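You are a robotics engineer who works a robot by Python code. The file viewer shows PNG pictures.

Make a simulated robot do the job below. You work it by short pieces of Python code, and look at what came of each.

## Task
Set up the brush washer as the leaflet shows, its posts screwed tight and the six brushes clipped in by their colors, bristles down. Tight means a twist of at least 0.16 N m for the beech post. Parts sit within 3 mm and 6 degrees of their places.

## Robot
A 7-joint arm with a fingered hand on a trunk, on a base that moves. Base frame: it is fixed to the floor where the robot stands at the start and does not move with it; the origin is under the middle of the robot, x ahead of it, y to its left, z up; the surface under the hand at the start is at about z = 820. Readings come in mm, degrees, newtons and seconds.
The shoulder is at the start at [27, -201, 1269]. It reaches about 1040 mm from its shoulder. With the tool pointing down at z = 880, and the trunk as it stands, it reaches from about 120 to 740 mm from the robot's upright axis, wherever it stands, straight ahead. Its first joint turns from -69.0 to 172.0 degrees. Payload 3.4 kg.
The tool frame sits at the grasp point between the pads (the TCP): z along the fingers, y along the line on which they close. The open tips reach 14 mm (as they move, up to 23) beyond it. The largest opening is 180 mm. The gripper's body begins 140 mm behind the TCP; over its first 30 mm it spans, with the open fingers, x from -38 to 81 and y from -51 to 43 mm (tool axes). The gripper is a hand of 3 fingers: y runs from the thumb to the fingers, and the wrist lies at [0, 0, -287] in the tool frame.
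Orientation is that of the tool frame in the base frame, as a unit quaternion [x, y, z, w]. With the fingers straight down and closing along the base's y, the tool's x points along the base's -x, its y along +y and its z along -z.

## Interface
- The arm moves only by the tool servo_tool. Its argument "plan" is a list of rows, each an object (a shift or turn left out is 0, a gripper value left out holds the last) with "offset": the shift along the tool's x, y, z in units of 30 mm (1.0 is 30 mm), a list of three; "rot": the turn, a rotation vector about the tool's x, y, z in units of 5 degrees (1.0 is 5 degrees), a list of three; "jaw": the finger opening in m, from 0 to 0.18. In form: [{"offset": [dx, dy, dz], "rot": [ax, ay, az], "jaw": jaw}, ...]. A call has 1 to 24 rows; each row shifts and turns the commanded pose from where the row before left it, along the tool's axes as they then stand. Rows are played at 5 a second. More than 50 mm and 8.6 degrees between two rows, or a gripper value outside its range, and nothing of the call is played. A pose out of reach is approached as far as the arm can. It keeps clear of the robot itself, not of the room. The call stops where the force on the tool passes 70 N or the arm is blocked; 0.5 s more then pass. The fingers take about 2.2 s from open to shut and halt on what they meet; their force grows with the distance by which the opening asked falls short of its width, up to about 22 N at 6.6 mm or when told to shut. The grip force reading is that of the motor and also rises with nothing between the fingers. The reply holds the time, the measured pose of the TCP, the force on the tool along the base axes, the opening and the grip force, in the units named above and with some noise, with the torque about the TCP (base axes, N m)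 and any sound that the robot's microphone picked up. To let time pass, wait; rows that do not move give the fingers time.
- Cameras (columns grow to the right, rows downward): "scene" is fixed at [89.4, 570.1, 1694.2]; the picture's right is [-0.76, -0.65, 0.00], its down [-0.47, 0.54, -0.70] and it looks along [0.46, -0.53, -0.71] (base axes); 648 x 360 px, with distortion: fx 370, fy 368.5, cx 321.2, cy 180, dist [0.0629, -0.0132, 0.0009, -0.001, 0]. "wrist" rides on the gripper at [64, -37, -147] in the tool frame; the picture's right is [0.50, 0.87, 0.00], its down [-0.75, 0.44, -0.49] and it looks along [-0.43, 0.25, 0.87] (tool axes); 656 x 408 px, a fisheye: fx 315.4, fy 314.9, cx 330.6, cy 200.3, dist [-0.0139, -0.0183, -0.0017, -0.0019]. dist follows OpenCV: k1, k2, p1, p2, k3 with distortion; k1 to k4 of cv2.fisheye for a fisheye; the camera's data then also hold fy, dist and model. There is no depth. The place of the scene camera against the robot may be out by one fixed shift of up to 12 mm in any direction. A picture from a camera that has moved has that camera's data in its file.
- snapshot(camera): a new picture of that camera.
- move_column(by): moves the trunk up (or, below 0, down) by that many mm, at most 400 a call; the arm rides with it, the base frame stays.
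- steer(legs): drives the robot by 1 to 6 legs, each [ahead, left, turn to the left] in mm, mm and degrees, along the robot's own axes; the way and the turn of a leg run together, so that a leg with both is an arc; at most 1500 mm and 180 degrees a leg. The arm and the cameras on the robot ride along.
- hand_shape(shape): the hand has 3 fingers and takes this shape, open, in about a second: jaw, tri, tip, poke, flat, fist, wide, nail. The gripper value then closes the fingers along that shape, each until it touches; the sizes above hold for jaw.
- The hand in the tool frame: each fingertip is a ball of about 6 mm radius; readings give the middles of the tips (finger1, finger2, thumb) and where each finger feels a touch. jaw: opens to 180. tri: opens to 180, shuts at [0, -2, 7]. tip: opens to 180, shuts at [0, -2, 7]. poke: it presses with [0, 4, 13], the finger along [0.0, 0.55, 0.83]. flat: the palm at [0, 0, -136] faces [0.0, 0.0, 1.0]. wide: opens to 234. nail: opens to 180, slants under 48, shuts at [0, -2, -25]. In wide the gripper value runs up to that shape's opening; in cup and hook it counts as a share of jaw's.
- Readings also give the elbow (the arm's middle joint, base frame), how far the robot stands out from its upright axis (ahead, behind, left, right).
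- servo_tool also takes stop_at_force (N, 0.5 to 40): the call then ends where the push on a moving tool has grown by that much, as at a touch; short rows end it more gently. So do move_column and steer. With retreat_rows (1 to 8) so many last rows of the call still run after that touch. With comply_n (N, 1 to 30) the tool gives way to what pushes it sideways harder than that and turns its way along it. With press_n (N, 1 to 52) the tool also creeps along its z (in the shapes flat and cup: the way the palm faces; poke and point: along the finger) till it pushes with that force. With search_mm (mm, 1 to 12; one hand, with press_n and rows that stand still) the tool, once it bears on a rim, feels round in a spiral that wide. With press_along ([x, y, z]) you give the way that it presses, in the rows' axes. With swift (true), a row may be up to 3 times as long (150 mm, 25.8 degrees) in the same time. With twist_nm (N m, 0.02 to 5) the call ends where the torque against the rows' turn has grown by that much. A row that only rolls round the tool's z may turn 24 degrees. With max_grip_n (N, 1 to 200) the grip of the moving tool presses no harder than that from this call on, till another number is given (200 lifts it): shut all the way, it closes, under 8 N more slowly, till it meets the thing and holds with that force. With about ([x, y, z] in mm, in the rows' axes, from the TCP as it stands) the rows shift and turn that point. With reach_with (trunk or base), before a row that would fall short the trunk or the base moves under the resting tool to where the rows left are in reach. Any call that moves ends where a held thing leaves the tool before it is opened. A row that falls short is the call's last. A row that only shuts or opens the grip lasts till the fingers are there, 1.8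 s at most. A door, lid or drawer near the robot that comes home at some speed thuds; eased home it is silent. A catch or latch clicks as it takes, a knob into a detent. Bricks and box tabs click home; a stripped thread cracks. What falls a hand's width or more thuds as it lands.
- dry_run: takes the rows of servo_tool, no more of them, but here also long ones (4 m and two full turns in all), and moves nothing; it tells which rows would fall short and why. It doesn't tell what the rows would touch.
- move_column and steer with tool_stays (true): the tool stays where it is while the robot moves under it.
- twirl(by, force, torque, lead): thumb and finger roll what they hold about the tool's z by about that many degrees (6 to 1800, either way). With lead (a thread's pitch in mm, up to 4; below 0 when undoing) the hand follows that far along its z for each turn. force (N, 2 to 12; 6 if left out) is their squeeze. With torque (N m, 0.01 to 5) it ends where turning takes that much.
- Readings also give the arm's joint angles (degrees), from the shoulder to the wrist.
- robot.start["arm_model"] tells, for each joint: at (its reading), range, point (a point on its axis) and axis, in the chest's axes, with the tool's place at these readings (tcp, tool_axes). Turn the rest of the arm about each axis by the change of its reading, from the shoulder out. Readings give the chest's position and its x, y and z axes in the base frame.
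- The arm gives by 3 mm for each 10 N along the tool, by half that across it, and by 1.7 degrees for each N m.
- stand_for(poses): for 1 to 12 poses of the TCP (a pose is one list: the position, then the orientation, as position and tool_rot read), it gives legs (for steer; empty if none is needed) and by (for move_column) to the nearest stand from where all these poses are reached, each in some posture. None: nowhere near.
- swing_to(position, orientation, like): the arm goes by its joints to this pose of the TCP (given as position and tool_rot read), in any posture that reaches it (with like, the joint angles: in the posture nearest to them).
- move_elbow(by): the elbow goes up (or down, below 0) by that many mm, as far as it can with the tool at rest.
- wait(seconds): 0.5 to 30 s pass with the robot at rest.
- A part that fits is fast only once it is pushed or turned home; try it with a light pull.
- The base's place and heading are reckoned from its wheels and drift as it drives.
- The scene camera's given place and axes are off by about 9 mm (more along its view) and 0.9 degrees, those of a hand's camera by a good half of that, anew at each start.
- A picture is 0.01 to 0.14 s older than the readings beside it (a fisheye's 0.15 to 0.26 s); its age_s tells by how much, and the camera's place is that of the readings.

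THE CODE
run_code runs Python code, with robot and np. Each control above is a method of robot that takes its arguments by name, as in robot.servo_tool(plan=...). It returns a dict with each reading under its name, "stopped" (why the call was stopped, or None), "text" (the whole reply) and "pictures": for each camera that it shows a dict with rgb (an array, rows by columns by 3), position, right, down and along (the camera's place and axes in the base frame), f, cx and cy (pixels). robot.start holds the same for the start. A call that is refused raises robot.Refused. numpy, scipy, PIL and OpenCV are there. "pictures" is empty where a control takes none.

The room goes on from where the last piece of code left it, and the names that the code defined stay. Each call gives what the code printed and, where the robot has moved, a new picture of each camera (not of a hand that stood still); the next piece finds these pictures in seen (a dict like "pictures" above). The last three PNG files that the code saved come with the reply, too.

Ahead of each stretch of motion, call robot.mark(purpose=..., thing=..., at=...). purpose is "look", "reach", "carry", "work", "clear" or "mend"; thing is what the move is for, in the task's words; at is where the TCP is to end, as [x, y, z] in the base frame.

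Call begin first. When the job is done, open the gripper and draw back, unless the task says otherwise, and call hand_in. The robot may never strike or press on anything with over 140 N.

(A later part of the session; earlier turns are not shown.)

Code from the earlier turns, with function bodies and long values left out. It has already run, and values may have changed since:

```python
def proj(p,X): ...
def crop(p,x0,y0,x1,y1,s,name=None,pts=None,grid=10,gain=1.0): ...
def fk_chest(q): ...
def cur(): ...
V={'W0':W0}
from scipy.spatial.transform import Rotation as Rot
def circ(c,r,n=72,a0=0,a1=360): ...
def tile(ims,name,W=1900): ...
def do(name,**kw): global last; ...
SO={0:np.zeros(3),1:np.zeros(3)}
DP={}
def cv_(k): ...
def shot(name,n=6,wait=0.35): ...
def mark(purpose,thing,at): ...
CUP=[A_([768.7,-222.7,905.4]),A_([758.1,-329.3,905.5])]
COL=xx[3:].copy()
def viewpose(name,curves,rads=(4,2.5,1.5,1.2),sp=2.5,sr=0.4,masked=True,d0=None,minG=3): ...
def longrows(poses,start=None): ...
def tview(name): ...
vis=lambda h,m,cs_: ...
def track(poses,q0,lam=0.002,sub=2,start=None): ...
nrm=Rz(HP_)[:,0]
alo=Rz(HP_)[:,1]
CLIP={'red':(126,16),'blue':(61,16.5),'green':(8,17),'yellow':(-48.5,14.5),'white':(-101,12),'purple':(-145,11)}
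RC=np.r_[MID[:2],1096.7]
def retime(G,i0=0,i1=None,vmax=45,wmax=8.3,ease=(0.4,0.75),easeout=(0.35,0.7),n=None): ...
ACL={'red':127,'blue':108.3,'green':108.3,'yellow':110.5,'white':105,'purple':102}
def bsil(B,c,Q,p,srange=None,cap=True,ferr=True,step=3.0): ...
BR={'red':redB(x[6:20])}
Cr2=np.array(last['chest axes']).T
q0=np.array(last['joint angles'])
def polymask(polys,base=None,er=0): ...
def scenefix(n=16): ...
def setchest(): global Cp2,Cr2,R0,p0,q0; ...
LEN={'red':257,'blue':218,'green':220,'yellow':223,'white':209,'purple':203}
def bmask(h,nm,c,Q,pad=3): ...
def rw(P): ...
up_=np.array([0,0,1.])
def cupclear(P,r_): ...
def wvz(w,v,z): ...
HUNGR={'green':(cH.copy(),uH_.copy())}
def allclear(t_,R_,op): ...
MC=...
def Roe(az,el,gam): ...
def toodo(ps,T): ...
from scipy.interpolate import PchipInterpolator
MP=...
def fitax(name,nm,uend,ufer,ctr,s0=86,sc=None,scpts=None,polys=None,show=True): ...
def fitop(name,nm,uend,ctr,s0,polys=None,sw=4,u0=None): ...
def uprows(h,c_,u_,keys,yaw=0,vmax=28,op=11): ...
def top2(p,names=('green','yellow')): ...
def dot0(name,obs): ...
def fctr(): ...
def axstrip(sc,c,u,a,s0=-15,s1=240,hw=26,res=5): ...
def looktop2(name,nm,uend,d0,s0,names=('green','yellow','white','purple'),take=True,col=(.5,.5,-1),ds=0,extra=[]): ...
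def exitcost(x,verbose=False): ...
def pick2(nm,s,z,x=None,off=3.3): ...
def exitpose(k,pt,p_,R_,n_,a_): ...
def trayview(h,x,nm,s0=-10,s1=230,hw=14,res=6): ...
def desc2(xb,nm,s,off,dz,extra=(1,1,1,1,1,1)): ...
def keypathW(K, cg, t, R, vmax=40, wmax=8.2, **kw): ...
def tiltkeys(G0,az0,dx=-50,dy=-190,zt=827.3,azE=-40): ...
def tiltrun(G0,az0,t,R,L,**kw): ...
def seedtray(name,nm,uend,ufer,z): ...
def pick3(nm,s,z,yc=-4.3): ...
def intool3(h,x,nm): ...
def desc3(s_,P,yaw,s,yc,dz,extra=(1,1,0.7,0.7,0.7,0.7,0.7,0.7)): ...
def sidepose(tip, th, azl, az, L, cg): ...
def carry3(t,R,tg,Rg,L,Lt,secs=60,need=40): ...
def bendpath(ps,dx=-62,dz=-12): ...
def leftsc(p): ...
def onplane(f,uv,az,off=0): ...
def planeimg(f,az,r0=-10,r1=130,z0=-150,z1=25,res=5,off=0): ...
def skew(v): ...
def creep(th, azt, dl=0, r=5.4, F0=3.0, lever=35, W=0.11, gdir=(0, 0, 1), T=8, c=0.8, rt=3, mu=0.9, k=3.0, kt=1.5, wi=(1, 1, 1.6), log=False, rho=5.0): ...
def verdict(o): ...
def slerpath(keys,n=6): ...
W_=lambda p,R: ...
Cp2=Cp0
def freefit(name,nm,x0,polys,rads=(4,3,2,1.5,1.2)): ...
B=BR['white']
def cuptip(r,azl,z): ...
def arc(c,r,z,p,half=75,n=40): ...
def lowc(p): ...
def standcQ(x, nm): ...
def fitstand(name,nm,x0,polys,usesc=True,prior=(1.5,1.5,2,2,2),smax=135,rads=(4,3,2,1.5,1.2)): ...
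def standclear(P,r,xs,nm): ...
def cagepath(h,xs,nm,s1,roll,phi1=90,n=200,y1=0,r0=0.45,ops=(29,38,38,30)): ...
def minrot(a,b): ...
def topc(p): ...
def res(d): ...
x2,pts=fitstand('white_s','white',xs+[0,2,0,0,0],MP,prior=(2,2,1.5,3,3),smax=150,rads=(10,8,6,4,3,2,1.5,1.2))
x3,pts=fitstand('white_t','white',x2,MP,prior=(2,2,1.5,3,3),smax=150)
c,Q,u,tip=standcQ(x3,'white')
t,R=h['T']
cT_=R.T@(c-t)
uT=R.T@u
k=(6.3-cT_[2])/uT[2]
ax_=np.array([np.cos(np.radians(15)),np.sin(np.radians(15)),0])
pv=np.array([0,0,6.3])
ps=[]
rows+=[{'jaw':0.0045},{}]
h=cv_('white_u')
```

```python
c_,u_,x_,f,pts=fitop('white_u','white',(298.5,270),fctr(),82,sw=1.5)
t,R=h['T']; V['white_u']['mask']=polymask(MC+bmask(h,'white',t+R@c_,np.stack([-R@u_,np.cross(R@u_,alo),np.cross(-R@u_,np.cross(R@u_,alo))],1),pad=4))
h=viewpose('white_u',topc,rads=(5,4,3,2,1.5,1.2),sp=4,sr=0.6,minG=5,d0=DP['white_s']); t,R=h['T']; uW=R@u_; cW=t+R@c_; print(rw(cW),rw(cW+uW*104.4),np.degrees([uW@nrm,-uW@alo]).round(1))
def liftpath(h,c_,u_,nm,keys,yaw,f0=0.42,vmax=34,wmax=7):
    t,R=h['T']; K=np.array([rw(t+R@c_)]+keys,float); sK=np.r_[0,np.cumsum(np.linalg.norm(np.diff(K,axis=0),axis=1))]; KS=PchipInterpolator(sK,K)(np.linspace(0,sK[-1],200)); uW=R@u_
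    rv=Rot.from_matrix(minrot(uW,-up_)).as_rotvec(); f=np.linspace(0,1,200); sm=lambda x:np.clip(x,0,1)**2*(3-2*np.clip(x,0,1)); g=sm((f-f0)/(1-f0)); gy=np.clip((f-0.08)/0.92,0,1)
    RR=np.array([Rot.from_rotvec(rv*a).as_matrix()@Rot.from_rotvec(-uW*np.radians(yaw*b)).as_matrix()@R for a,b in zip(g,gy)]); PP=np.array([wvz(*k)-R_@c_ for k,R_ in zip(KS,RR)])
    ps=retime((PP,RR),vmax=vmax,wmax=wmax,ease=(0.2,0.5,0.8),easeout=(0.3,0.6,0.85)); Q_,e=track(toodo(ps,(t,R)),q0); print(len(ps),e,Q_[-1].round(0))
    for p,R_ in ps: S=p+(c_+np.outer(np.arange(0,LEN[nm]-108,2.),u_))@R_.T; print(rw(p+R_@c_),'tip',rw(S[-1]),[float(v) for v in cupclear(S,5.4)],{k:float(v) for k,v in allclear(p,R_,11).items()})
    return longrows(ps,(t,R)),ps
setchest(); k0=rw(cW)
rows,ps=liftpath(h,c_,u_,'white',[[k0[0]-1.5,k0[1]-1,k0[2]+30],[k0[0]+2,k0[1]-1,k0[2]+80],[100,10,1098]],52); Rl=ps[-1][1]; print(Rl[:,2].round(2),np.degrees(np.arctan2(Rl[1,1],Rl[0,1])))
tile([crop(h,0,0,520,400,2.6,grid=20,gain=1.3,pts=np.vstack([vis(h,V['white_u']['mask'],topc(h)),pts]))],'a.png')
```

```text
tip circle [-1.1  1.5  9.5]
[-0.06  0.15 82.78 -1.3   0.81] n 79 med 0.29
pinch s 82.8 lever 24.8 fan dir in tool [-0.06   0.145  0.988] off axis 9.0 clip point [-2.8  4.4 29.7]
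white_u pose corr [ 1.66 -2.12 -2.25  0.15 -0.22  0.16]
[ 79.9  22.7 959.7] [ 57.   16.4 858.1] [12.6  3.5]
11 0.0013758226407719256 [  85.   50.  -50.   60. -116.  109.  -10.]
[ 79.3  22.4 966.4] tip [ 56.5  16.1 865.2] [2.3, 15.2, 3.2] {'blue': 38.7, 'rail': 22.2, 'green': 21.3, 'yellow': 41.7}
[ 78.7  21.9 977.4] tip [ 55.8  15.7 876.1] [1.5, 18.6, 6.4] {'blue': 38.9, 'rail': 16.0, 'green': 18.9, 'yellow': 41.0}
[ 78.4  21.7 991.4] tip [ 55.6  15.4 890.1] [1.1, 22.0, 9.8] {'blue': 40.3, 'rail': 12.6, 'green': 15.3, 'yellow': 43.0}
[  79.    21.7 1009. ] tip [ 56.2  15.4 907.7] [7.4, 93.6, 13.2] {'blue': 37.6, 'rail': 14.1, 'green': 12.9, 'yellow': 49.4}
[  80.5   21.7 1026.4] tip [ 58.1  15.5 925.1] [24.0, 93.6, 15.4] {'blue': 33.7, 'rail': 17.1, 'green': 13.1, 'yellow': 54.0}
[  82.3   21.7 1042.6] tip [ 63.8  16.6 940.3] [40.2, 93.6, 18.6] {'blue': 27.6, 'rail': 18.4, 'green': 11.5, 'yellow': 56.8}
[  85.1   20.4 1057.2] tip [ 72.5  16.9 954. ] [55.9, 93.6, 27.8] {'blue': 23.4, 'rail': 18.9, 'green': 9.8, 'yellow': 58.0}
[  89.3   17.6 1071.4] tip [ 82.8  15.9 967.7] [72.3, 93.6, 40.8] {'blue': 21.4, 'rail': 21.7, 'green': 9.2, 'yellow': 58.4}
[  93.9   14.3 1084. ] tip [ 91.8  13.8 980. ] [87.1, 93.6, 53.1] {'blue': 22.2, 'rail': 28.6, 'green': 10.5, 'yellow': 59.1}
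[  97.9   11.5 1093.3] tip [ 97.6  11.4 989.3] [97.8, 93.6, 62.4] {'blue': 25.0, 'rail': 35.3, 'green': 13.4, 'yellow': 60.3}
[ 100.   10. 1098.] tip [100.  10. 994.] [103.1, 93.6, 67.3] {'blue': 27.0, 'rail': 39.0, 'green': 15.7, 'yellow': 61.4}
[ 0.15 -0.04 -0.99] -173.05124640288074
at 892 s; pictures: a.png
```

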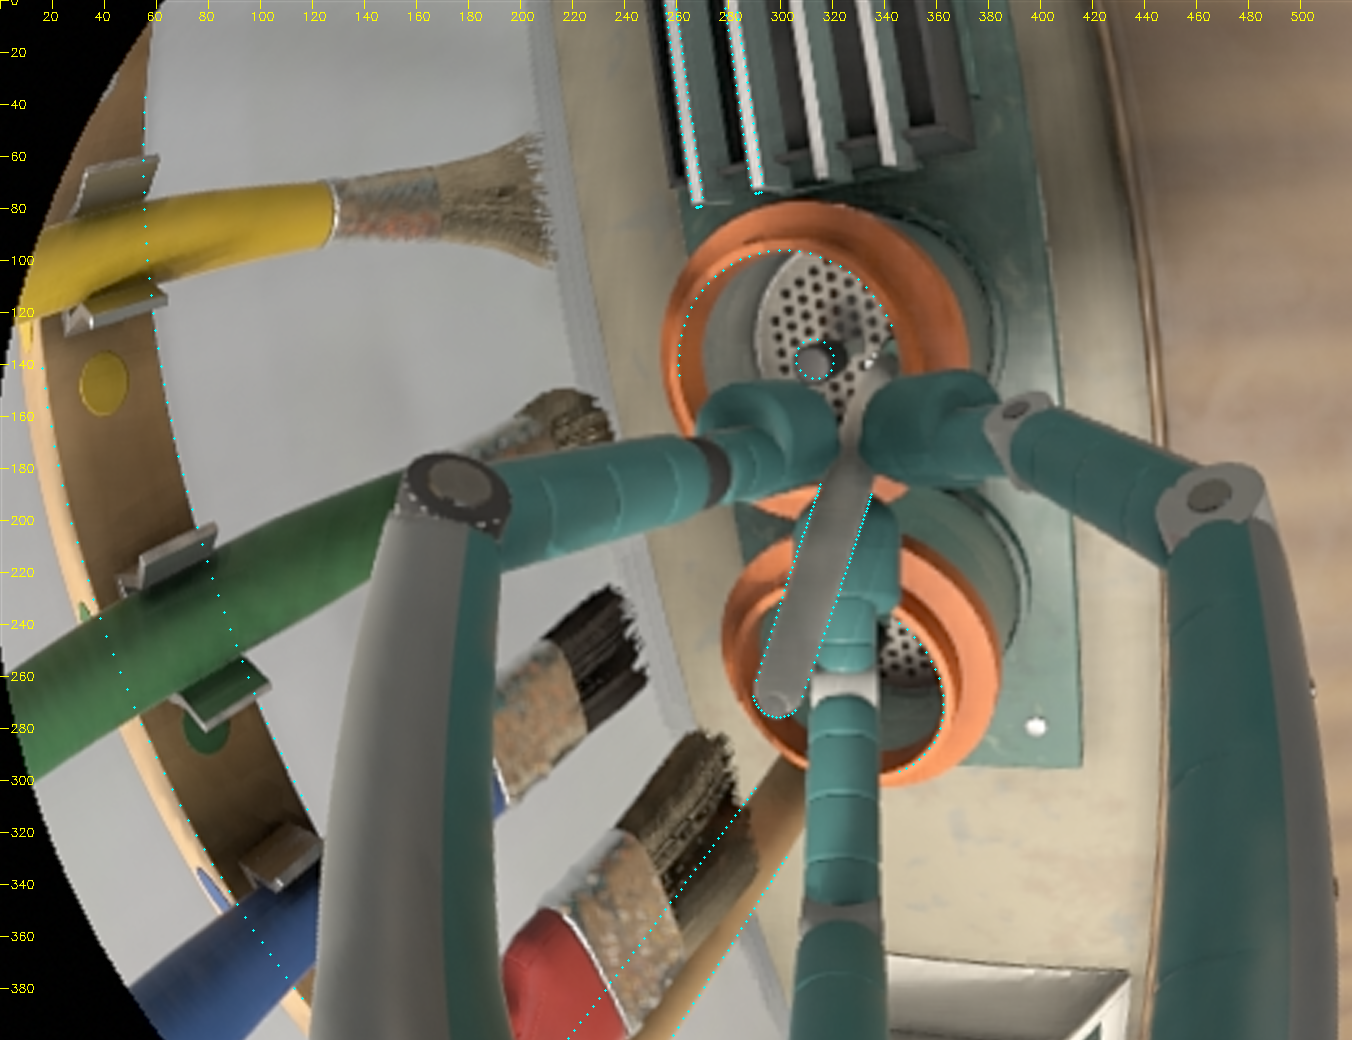

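```python
def liftpath(h,c_,u_,nm,keys,yaw,f0=0.42,vmax=34,wmax=7.5,y0=0.22):
    t,R=h['T']; K=np.array([rw(t+R@c_)]+keys,float); sK=np.r_[0,np.cumsum(np.linalg.norm(np.diff(K,axis=0),axis=1))]; KS=PchipInterpolator(sK,K)(np.linspace(0,sK[-1],200)); uW=R@u_
    rv=Rot.from_matrix(minrot(uW,-up_)).as_rotvec(); f=np.linspace(0,1,200); sm=lambda x:np.clip(x,0,1)**2*(3-2*np.clip(x,0,1)); g=sm((f-f0)/(1-f0)); gy=np.clip((f-y0)/(1-y0),0,1)**1.25
    RR=np.array([Rot.from_rotvec(rv*a).as_matrix()@Rot.from_rotvec(-uW*np.radians(yaw*b)).as_matrix()@R for a,b in zip(g,gy)]); PP=np.array([wvz(*k)-R_@c_ for k,R_ in zip(KS,RR)])
    ps=retime((PP,RR),vmax=vmax,wmax=wmax,ease=(0.2,0.5,0.8),easeout=(0.3,0.6,0.85)); Q_,e=track(toodo(ps,(t,R)),q0); print(len(ps),e,Q_[-1].round(0))
    for p,R_ in ps: S=p+(c_+np.outer(np.arange(0,LEN[nm]-108,2.),u_))@R_.T; print(rw(p+R_@c_),'tip',rw(S[-1]),[float(v) for v in cupclear(S,5.4)],{k:float(v) for k,v in allclear(p,R_,11).items()})
    return longrows(ps,(t,R)),ps
rows,ps=liftpath(h,c_,u_,'white',[[k0[0]+3,k0[1]-0.5,k0[2]+30],[k0[0]+12,k0[1]-1,k0[2]+80],[110,18,1098]],52)
mark('carry','white brush',toodo(ps,(t,R))[-1][0]); r=do('servo_tool',plan=rows)
h=shot('white_v',10,wait=0.3); DP['white_v']=DP['white_u'].copy(); h=cv_('white_v'); f=tview('white_v'); y=np.cross(u_,[1,0,0]); y/=np.linalg.norm(y); QT=np.stack([-u_,y,np.cross(-u_,y)],1)
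tile([crop(h,200,60,420,320,4.5,grid=20,gain=1.3,pts=np.vstack([proj(f,c) for c in bsil(B,c_,QT,f,srange=(4,158))]))],'a.png')
```

```text
11 0.0014877817067843935 [  84.   51.  -50.   64. -115.  110.   -7.]
[ 80.4  22.6 966.4] tip [ 57.6  16.3 865.2] [3.3, 14.1, 2.1] {'blue': 39.7, 'rail': 23.1, 'green': 22.3, 'yellow': 42.6}
[ 82.1  22.3 983.2] tip [ 59.3  16.  881.9] [4.6, 16.7, 4.5] {'blue': 41.6, 'rail': 20.1, 'green': 23.8, 'yellow': 43.1}
[  85.1   22.  1005.2] tip [ 62.3  15.8 903.9] [8.9, 19.0, 6.9] {'blue': 46.0, 'rail': 22.1, 'green': 24.1, 'yellow': 48.5}
[  88.5   21.9 1023.6] tip [ 65.9  15.7 922.3] [24.4, 93.6, 7.8] {'blue': 46.9, 'rail': 27.3, 'green': 23.8, 'yellow': 52.7}
[  91.7   21.7 1039. ] tip [ 72.4  16.4 936.9] [40.3, 93.6, 11.5] {'blue': 41.8, 'rail': 28.8, 'green': 21.8, 'yellow': 55.2}
[  95.    21.3 1052.4] tip [ 80.7  17.4 949.4] [55.2, 93.6, 22.5] {'blue': 36.4, 'rail': 30.3, 'green': 19.4, 'yellow': 57.0}
[  98.6   20.7 1064.8] tip [ 89.6  18.2 961.2] [69.9, 93.6, 34.3] {'blue': 31.8, 'rail': 31.1, 'green': 18.1, 'yellow': 59.2}
[ 102.4   19.8 1076.9] tip [ 98.3  18.7 973. ] [84.5, 93.6, 46.3] {'blue': 28.3, 'rail': 34.8, 'green': 19.1, 'yellow': 62.6}
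[ 106.    19.  1087.2] tip [104.8  18.6 983.2] [96.5, 93.6, 57.2] {'blue': 27.8, 'rail': 40.6, 'green': 22.2, 'yellow': 66.7}
[ 108.6   18.3 1094.4] tip [108.5  18.3 990.4] [104.5, 93.6, 65.0] {'blue': 28.8, 'rail': 45.6, 'green': 25.9, 'yellow': 70.4}
[ 110.   18. 1098.] tip [110.  18. 994.] [108.3, 93.6, 68.8] {'blue': 29.9, 'rail': 48.3, 'green': 28.3, 'yellow': 72.6}
t 895.0 stopped: None | pos [694.1, -309.5, 1130.5] z [ 0.155 -0.048 -0.987] y [-0.982 -0.118 -0.149] F [-0.6, -0.1, 0.2] T [0.02, 0.0, 0.01] open 8.4 gf 6.6
   q [85.6, 52.6, -52.8, 65.5, -112.1, 108.7, -5.5] tips [[8.0, 4.7, 6.1], [-8.7, 4.8, 6.6], [0.4, -7.9, 5.2]]
    {'touch': [[3.6, 2.3, 7.3], [-4.8, 2.5, 7.6], [-1.1, -4.1, 6.6]], "joints allow a turn about the tool's z of": [180.0, -160.0]}
at 895 s; pictures: scene, wrist, a.png
```

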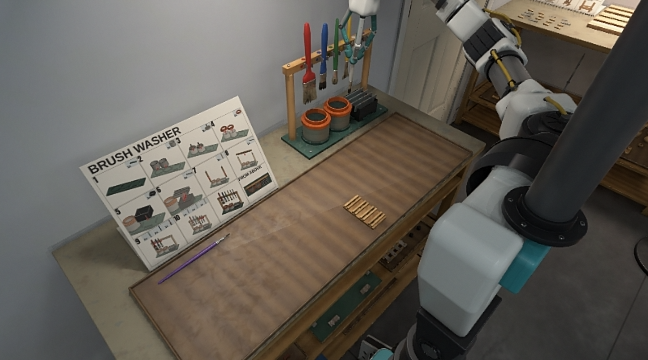

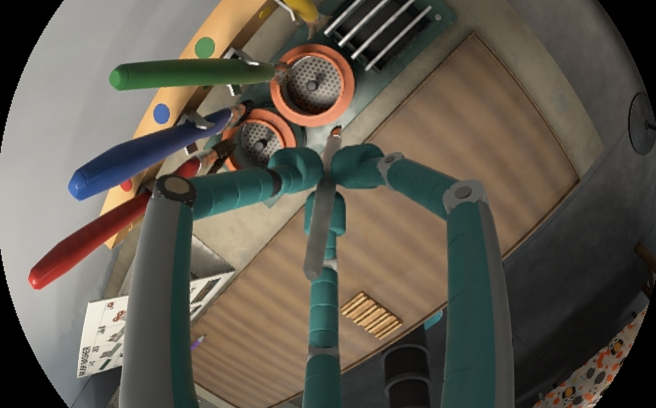

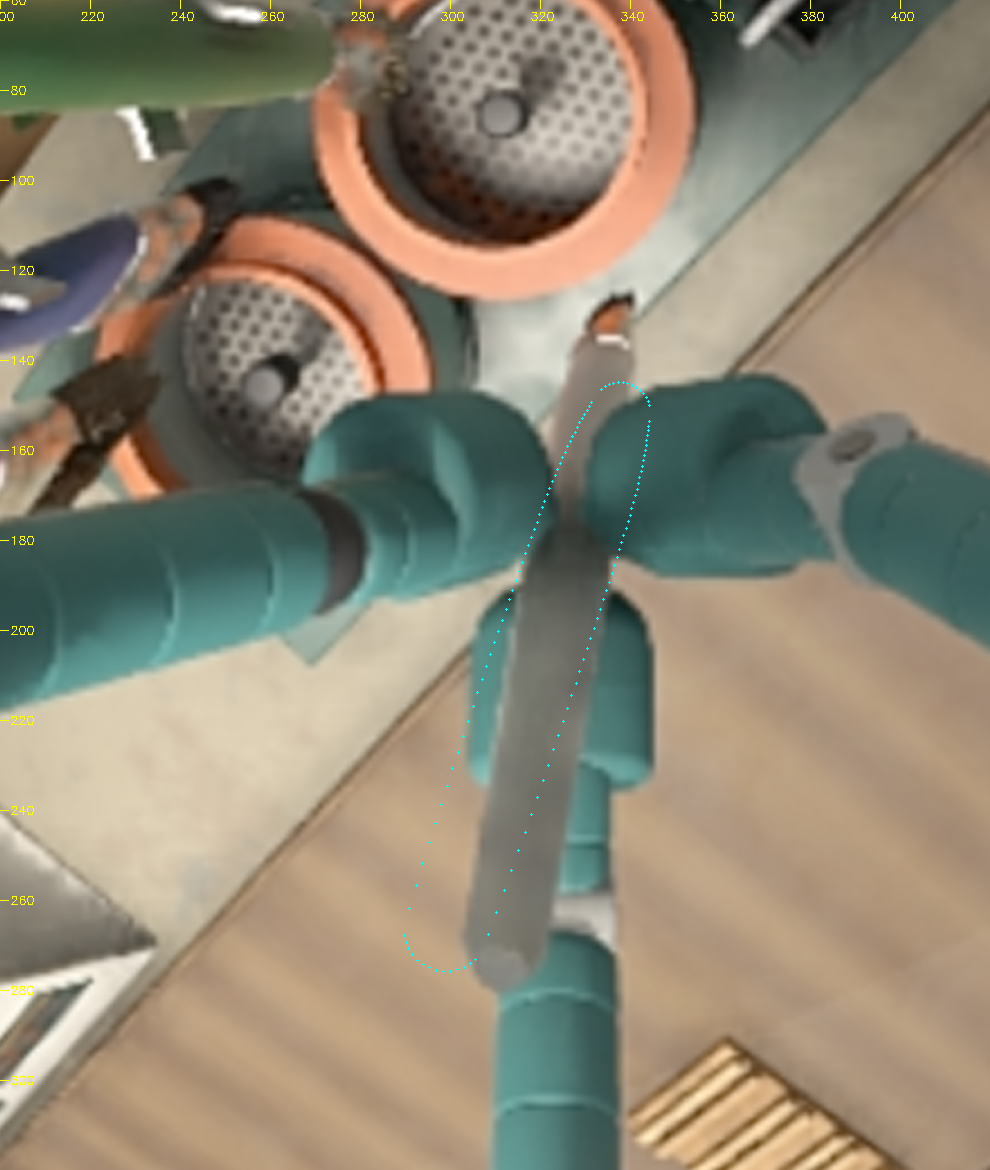

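```python
c_,u_,x_,f,pts=fitax('white_v','white',(311.5,274.5),(334,138.5),fctr(),83)
setchest(); t,R=h['T']; Rg=minrot(R@u_,-up_)@R; print(Rg[:,2].round(3)); tg=wvz(23,CLIP['white'][0],RC[2])-Rg@c_; print({k:float(v) for k,v in allclear(tg,Rg,10).items()})
S_=(fk_chest(q0)[2]@Cr2.T+Cp2)[1]; yb=np.array([np.sin(np.radians(4.6)),np.cos(np.radians(4.6)),0]); print(S_)
for d in (118,160,200,240,280):
    print(d,[np.linalg.norm(tg+alo*dv-Rg[:,2]*287-(S_-yb*d)).round(0) for dv in (0,-45.4)])
po=toodo([(tg,Rg)],(t,R))[0]; print(robot.stand_for(poses=[list(np.r_[po[0],Rot.from_matrix(po[1]).as_quat()])])['text'])
tile([crop(h,290,115,360,160,14,grid=10,gain=1.5,pts=pts)],'a.png')
```

```text
tip circle [-0.4  1.2  9.1]
[-0.01  0.07 78.33 -0.31  0.29] n 119 med 0.39
pinch s 78.3 lever 29.3 fan dir in tool [-0.012  0.069  0.998] off axis 4.0 clip point [-0.7  2.3 34.5]
[ 0.07  -0.004 -0.997]
{'blue': 104.3, 'rail': 5.3, 'green': 64.0, 'yellow': 20.3}
[  94.30165241  -30.55441632 1271.10731469]
118 [np.float64(740.0), np.float64(755.0)]
160 [np.float64(727.0), np.float64(740.0)]
200 [np.float64(718.0), np.float64(728.0)]
240 [np.float64(710.0), np.float64(718.0)]
280 [np.float64(705.0), np.float64(710.0)]
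legs: [[-75.0, -375.0, 0.0], [0.0, 0.0, 60.0]]
by: 100.0
at 895 s; pictures: scene, wrist, a.png
```

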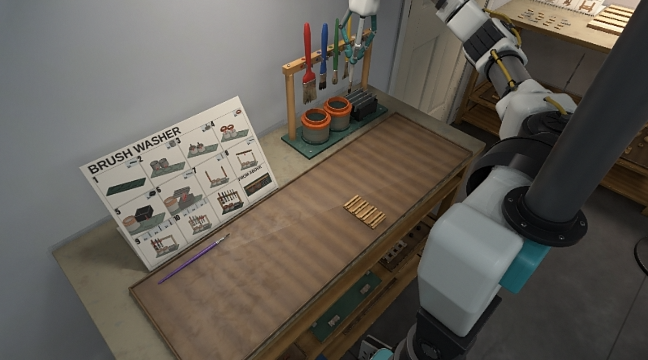

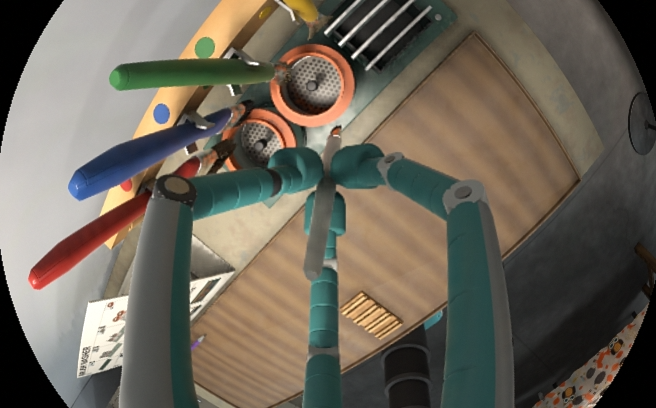

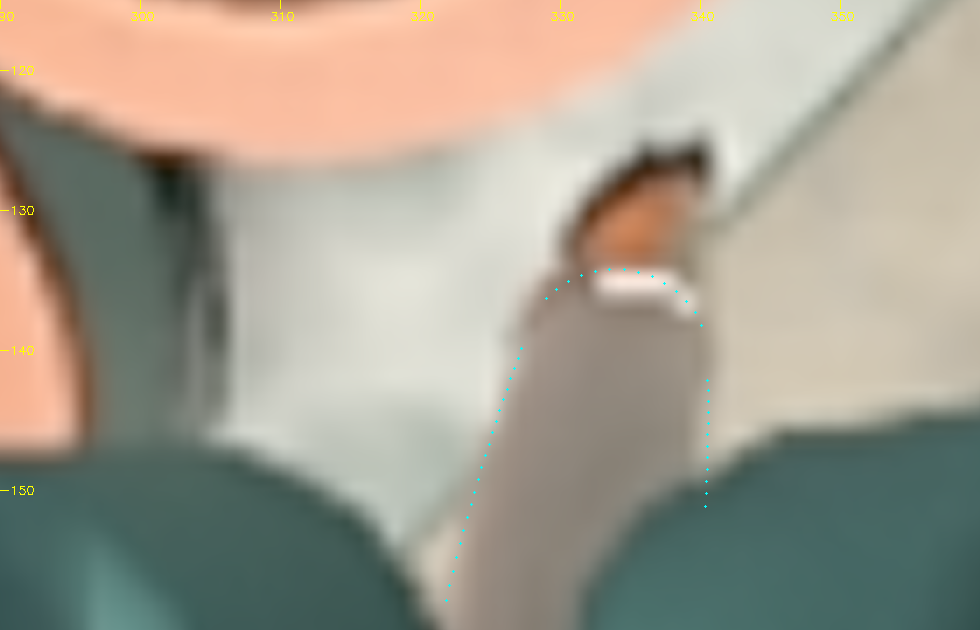

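```python
mark('carry','white brush',cur()[0]); r=do('steer',legs=[[0,-210,0]],tool_stays=True); print(r['robot x, y, heading'],r['text'][:200])
h=shot('white_w',10,wait=0.3); DP['white_w']=DP['white_u'].copy(); h=cv_('white_w'); f=tview('white_w'); y=np.cross(u_,[1,0,0]); y/=np.linalg.norm(y); QT=np.stack([-u_,y,np.cross(-u_,y)],1)
tile([crop(h,60,0,480,320,3.6,grid=20,gain=1.3,pts=np.vstack([proj(f,c) for c in bsil(B,c_,QT,f,srange=(4,158))]+[proj(h,c) for c in topc(h)]))],'a.png')
```

```text
t 899.7 stopped: None | pos [696.4, -300.7, 1129.5] z [ 0.156 -0.05  -0.987] y [-0.981 -0.124 -0.148] F [-0.1, 0.3, -0.3] T [0.02, -0.01, -0.01] open 8.5 gf 6.9
   q [85.7, 37.1, -55.2, 75.8, -111.2, 112.4, 19.3] tips [[7.5, 4.0, 6.6], [-8.1, 5.7, 6.7], [0.4, -7.9, 5.2]]
    {'touch': [[3.5, 3.4, 7.4], [-5.0, 2.4, 7.4], [-1.1, -4.5, 5.8]]}
[69.1, -29.9, -4.3] time_s: 899.7
position: [696.4, -300.7, 1129.5]
tool_rot: [0.746, -0.661, 0.075, -0.033]
force: [-0.1, 0.3, -0.3]
wrist_torque: [0.02, -0.01, -0.01]
opening: 8.5
gripper_force: 6.9
shape: tip
fingerti
at 900 s; pictures: scene, wrist, a.png
```

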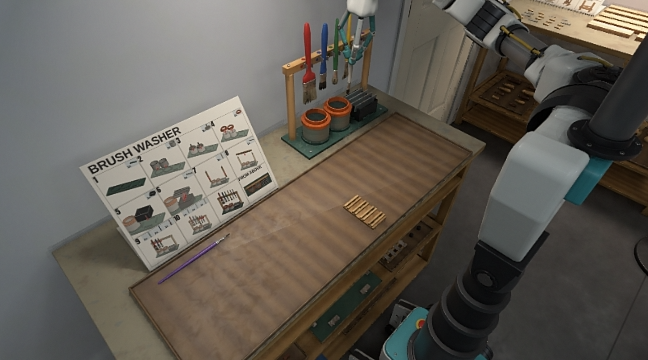

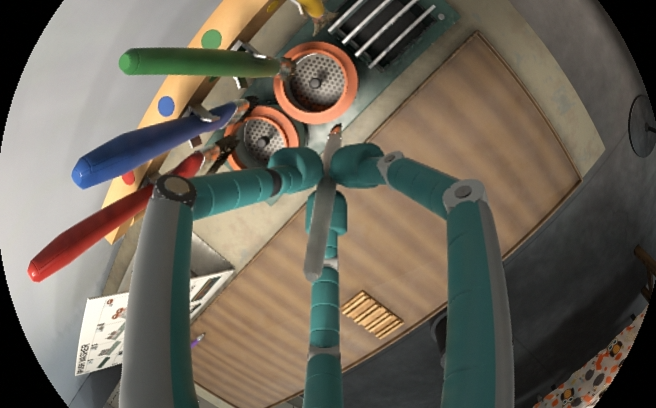

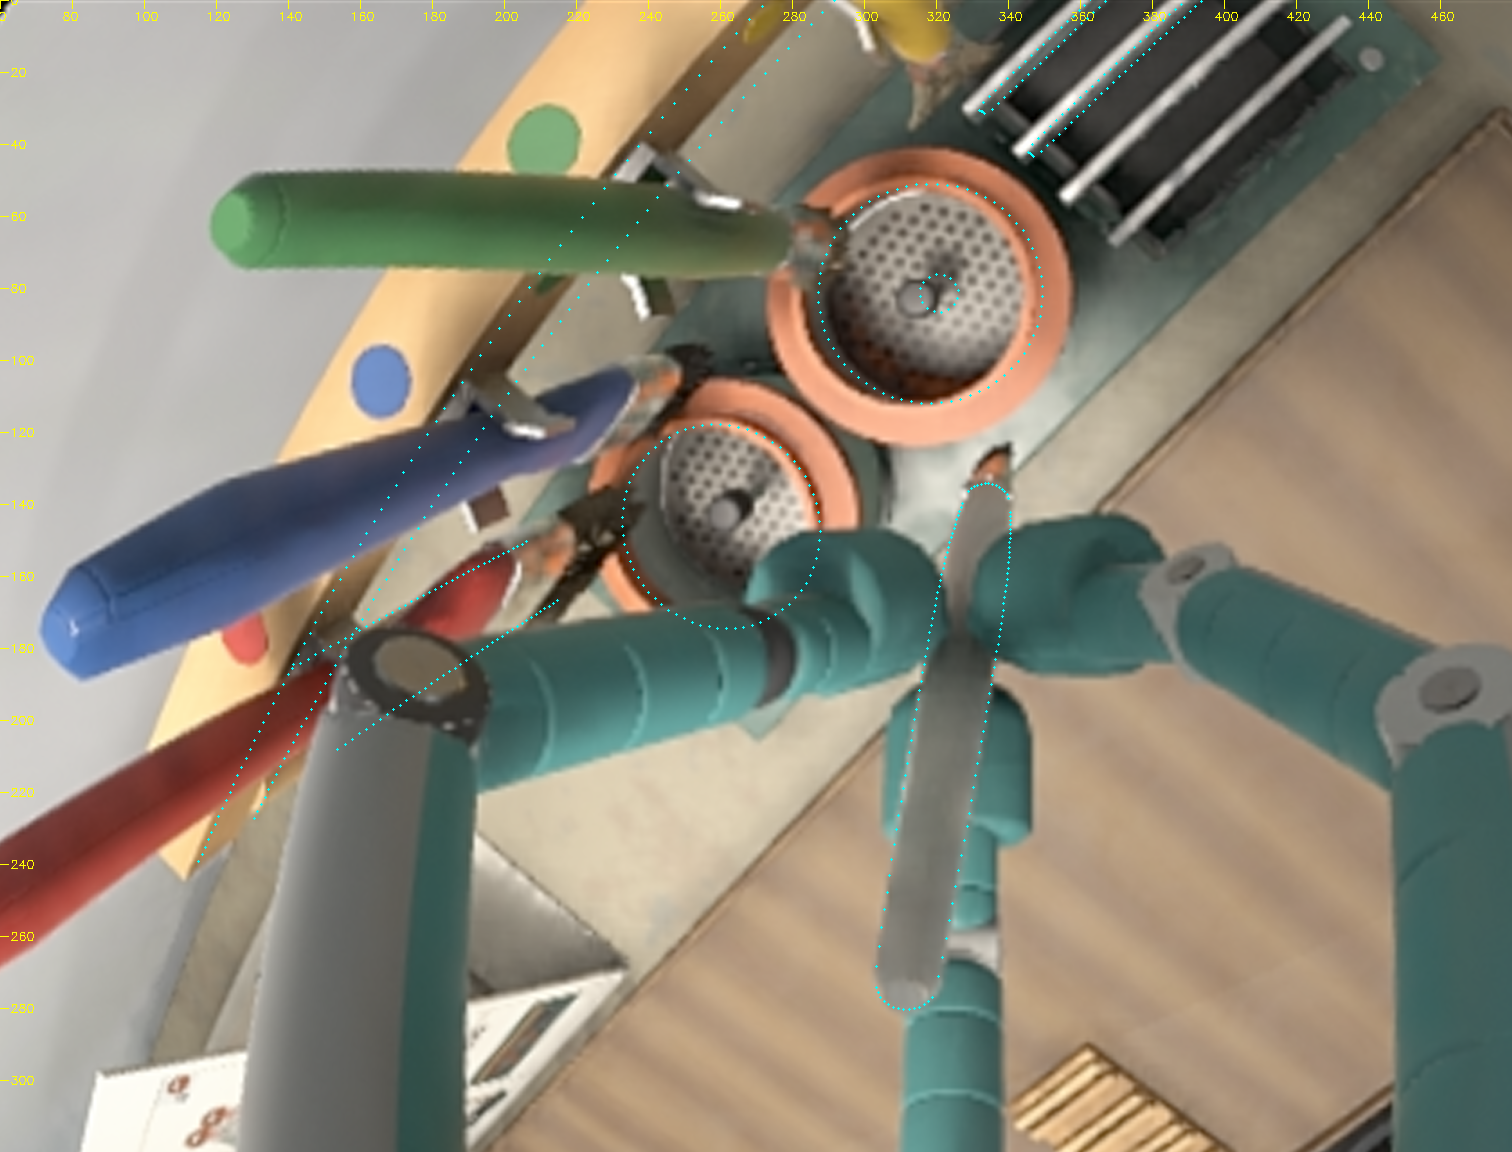

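```python
t,R=h['T']; d0=dot0('white_w',{'green':(211,38.5),'blue':(166,105.5)}); print(d0.round(2))
V['white_w']['mask']=polymask(MC+bmask(h,'white',t+R@c_,R@QT,pad=4)+[[(115,45),(295,45),(295,80),(115,80)],[(68,160),(235,95),(245,120),(85,192)],[(20,270),(200,145),(215,165),(35,290)]])
cw=lambda p:top2(p,('green','blue','yellow'))+[circ((*CUP[1][:2],921.5),COL[1],60)]
h=viewpose('white_w',cw,rads=(5,4,3,2,1.5,1.2),sp=5,sr=0.6,minG=5,d0=d0); t,R=h['T']; print(rw(t+R@c_))
setchest(); rows,ps=uprows(h,c_,u_,[[104,-30,1098],[84,-80,1097.5],[52,-100.5,1097]],yaw=0,vmax=34)
print(robot.dry_run(plan=rows)['text'][:60])
tile([crop(h,60,0,480,240,3.6,grid=20,gain=1.3,pts=vis(h,V['white_w']['mask'],cw(h)))],'a.png')
```

```text
[-0.87 -5.01 -2.5   0.02  0.02 -0.09]
white_w pose corr [-1.19 -6.31 -1.2   0.28  0.08 -0.  ]
[ 106.    20.  1093.8]
7 0.0014200401370763548 [  91.   37.  -57.   47. -115.  110.   -6.]
[ 105.9   10.4 1095. ] {'blue': 32.3, 'rail': 47.9, 'green': 25.0, 'yellow': 67.2}
[ 105.3   -8.7 1097. ] {'blue': 45.3, 'rail': 47.8, 'green': 19.9, 'yellow': 49.4}
[ 103.3  -35.5 1098. ] {'blue': 67.8, 'rail': 45.6, 'green': 28.2, 'yellow': 24.9}
[  93.2  -65.3 1097.7] {'blue': 94.5, 'rail': 35.4, 'green': 49.3, 'yellow': 3.4}
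[  77.4  -86.7 1097.4] {'blue': 115.4, 'rail': 22.0, 'green': 69.2, 'yellow': 14.3}
[  60.9  -96.8 1097.1] {'blue': 119.6, 'rail': 12.2, 'green': 80.9, 'yellow': 27.7}
[  52.  -100.5 1097. ] {'blue': 117.5, 'rail': 10.7, 'green': 82.6, 'yellow': 30.0}
every row is in reach
fingertips at the last pose, as now be
at 900 s; pictures: scene, wrist, a.png
```

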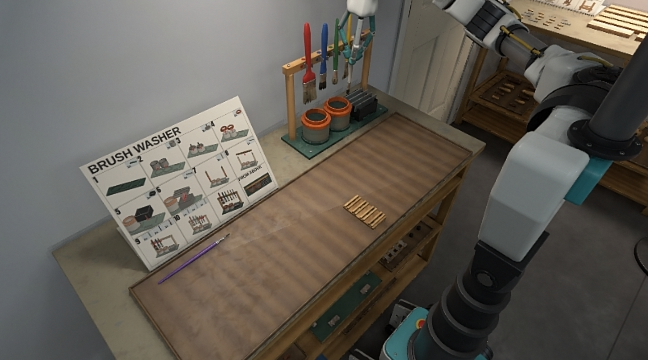

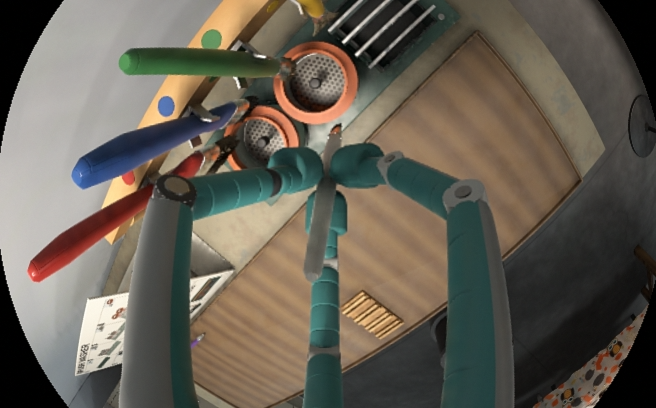

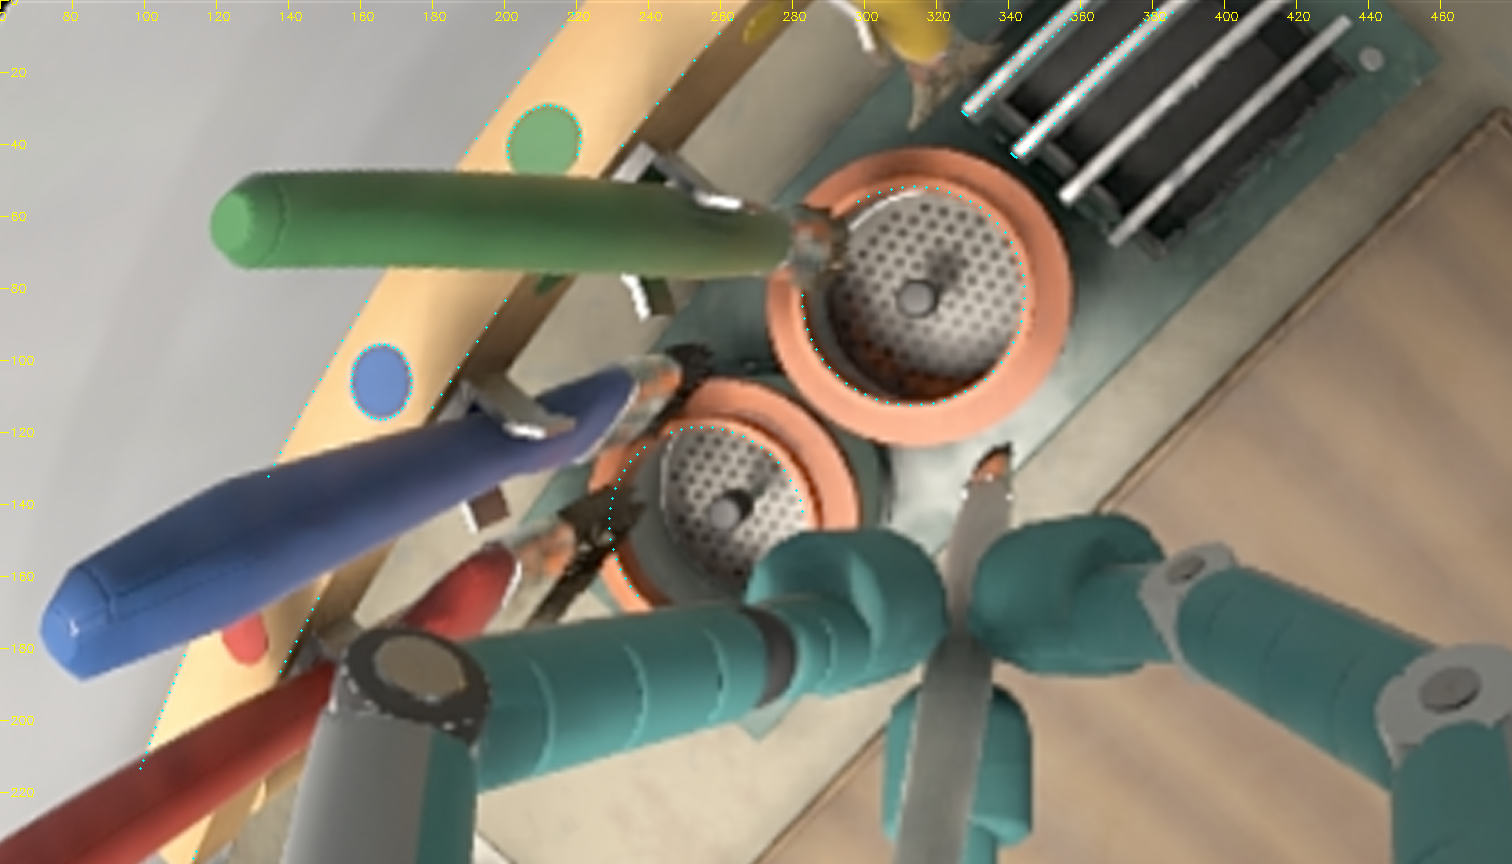

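```python
rows,ps=uprows(h,c_,u_,[[112,-30,1098],[108,-74,1098],[88,-97,1097.5],[52,-100.5,1097]],yaw=0,vmax=28)
assert min(min(allclear(p,R_,11)[k] for k in('green','yellow')) for p,R_ in slerpath(ps,4))>14
mark('carry','white brush',toodo(ps,(t,R))[-1][0]); r=do('servo_tool',plan=rows)
h=shot('white_x',14,wait=0.4); V['white_x']['sc']=scenefix(); DP['white_x']=DP['white_w'].copy(); h=cv_('white_x'); f=tview('white_x'); cw2=lambda p:top2(p,('green','yellow','white','purple'))
tile([crop(h,100,0,480,320,4,grid=20,gain=1.3,pts=np.vstack([proj(f,c) for c in bsil(B,c_,QT,f,srange=(4,158))]+[proj(h,c) for c in cw2(h)]))],'a.png')
```

```text
9 0.0014569264616969945 [  91.   37.  -57.   47. -115.  110.   -6.]
[ 107.6   12.6 1094.7] {'blue': 32.4, 'rail': 49.4, 'green': 27.5, 'yellow': 70.0}
[ 110.1   -2.2 1096.4] {'blue': 43.8, 'rail': 52.3, 'green': 25.6, 'yellow': 58.2}
[ 111.9  -23.4 1097.9] {'blue': 61.0, 'rail': 55.3, 'green': 29.2, 'yellow': 41.2}
[ 111.3  -48.3 1098. ] {'blue': 82.7, 'rail': 52.6, 'green': 42.9, 'yellow': 25.0}
[ 108.2  -73.1 1098. ] {'blue': 105.1, 'rail': 49.5, 'green': 61.7, 'yellow': 20.5}
[  94.9  -93.4 1097.7] {'blue': 122.9, 'rail': 36.3, 'green': 77.3, 'yellow': 24.4}
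[  74.7  -99.2 1097.3] {'blue': 128.0, 'rail': 19.8, 'green': 81.8, 'yellow': 27.0}
[  59.6 -100.4 1097.1] {'blue': 121.7, 'rail': 11.7, 'green': 84.7, 'yellow': 30.9}
[  52.  -100.5 1097. ] {'blue': 117.5, 'rail': 10.7, 'green': 82.6, 'yellow': 30.0}
t 902.1 stopped: None | pos [742.2, -426.6, 1134.4] z [ 0.071 -0.004 -0.997] y [-0.99 -0.12 -0.07] F [-1.4, -0.4, -1.1] T [-0.02, 0.0, 0.01] open 9.1 gf 6.4
   q [96.7, 38.5, -70.9, 47.3, -103.4, 105.0, -4.0] tips [[7.5, 4.0, 6.6], [-8.1, 5.7, 6.7], [0.3, -8.4, 5.5]]
    {'touch': [[3.3, 2.9, 7.2], [-4.9, 2.7, 7.2], [-1.4, -5.3, 5.8]], "joints allow a turn about the tool's z of": [180.0, -160.0]}
scene shift [ 0.62 -1.43]
at 902 s; pictures: scene, wrist, a.png
```

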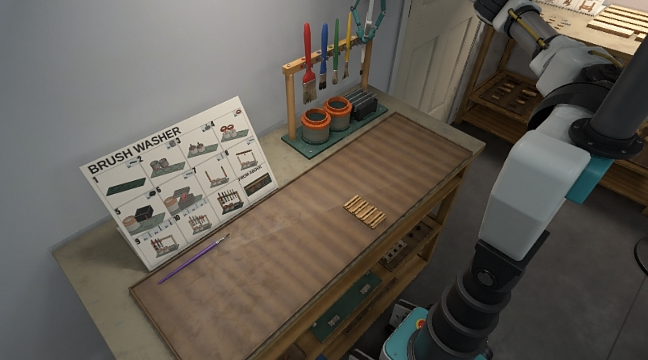

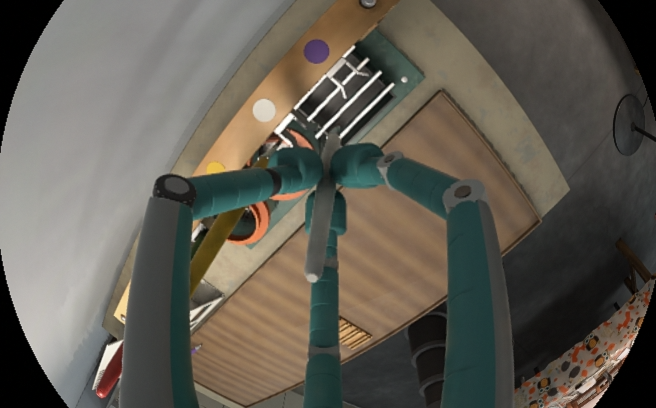

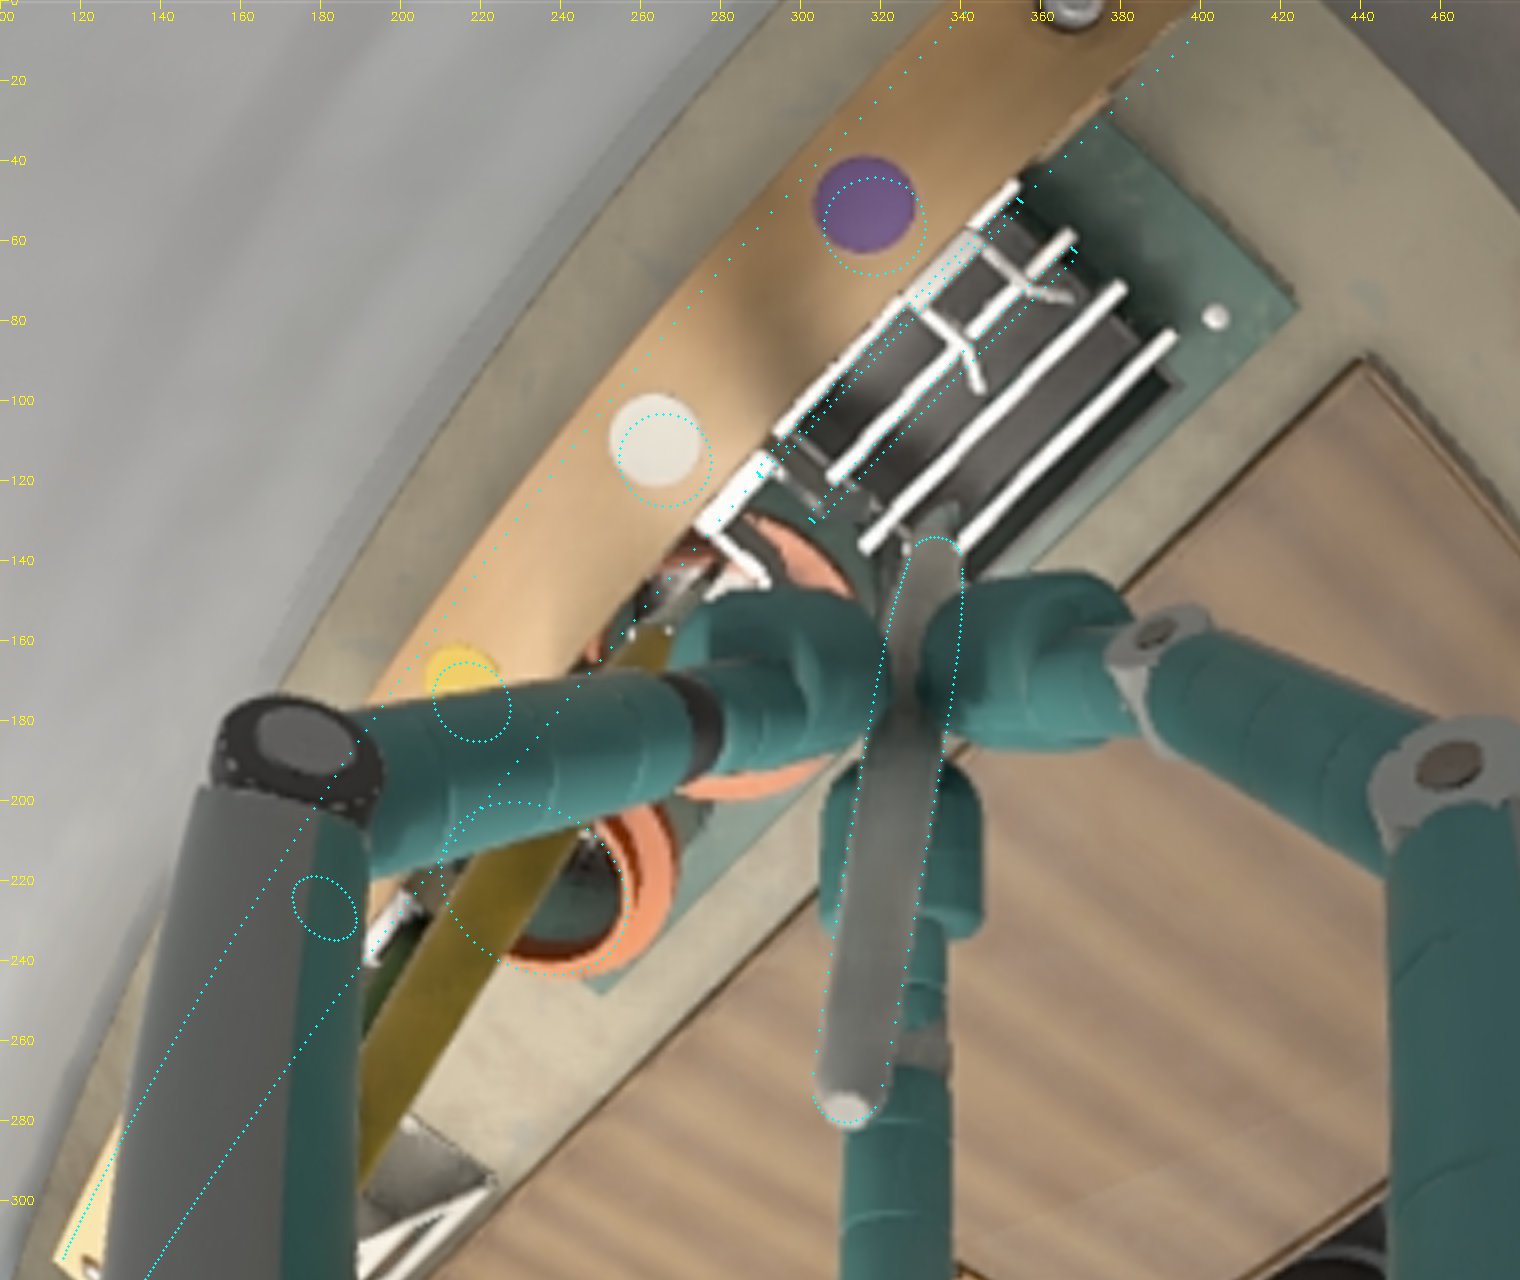

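```python
d0=dot0('white_x',{'white':(264,109.8),'purple':(316,51)}); print(d0.round(2))
def looktop3(name,nm,uend,ufer,d0,s0,names=('yellow','white','purple'),take=True,ds=0,extra=[]):
    if take: shot(name,14,wait=0.4); V[name]['sc']=scenefix()
    sc=V[name]['sc']; sc['position']=np.array(V['green_a']['sc']['position']); DP[name]=np.array(d0); h=cv_(name)
    c_,u_,x_,f,pts=fitax(name,nm,uend,ufer,fctr(),s0); c_=c_+ds*u_; t,R=h['T']; y=np.cross(u_,[1,0,0]); y/=np.linalg.norm(y); QT=np.stack([-u_,y,np.cross(-u_,y)],1)
    V[name]['mask']=polymask(MC+bmask(h,nm,t+R@c_,R@QT,pad=4)+extra)
    h=viewpose(name,lambda p:top2(p,names),rads=(5,4,3,2,1.5,1.2),sp=5,sr=0.6,minG=5,d0=d0); t,R=h['T']; uW=R@u_; cW=t+R@c_
    print('clip pt w,v,up',(rw(cW)-[0,CLIP[nm][0],RC[2]]).round(1),'top toward me/left',np.degrees([uW@nrm,-uW@alo]).round(1))
    tile([crop(h,190,0,480,300,3.4,grid=20,gain=1.3,pts=np.vstack([pts,vis(h,V[name]['mask'],top2(h,names))])),crop(sc,290,0,400,100,8,grid=10,gain=1.4),axstrip(sc,cW,uW,ACL[nm]),axstrip(sc,HUNGR['yellow'][0],-HUNGR['yellow'][1],ACL['yellow'])],'a.png')
    return h,c_,u_
h,c_,u_=looktop3('white_x','white',(312,276),(334,138),d0,80,take=False); print(ACL,LEN,BR['yellow']['f'],BR['yellow']['a'])
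```

```text
[-4.17 -4.47 -0.63 -0.    0.01 -0.04]
tip circle [-0.8  0.5  9. ]
[-0.01  0.06 78.64 -0.36  0.04] n 117 med 0.32
pinch s 78.6 lever 29.0 fan dir in tool [-0.008  0.055  0.998] off axis 3.2 clip point [-0.6  1.6 34.5]
white_x pose corr [-3.75 -4.66 -1.85  0.71  0.41 -0.05]
clip pt w,v,up [51.7  1.3  2.2] top toward me/left [ 0.6 -0.5]
{'red': 127, 'blue': 107.3, 'green': 110.2, 'yellow': 111.8, 'white': 107.6, 'purple': 104.7} {'red': 257, 'blue': 218, 'green': 220, 'yellow': 222, 'white': 213.5, 'purple': 207.5, '_g': 220} [(np.float64(153.88139959441372), np.float64(5.89288400091817), np.float64(5.89288400091817), 2)] 111.8
at 902 s; pictures: a.png
```

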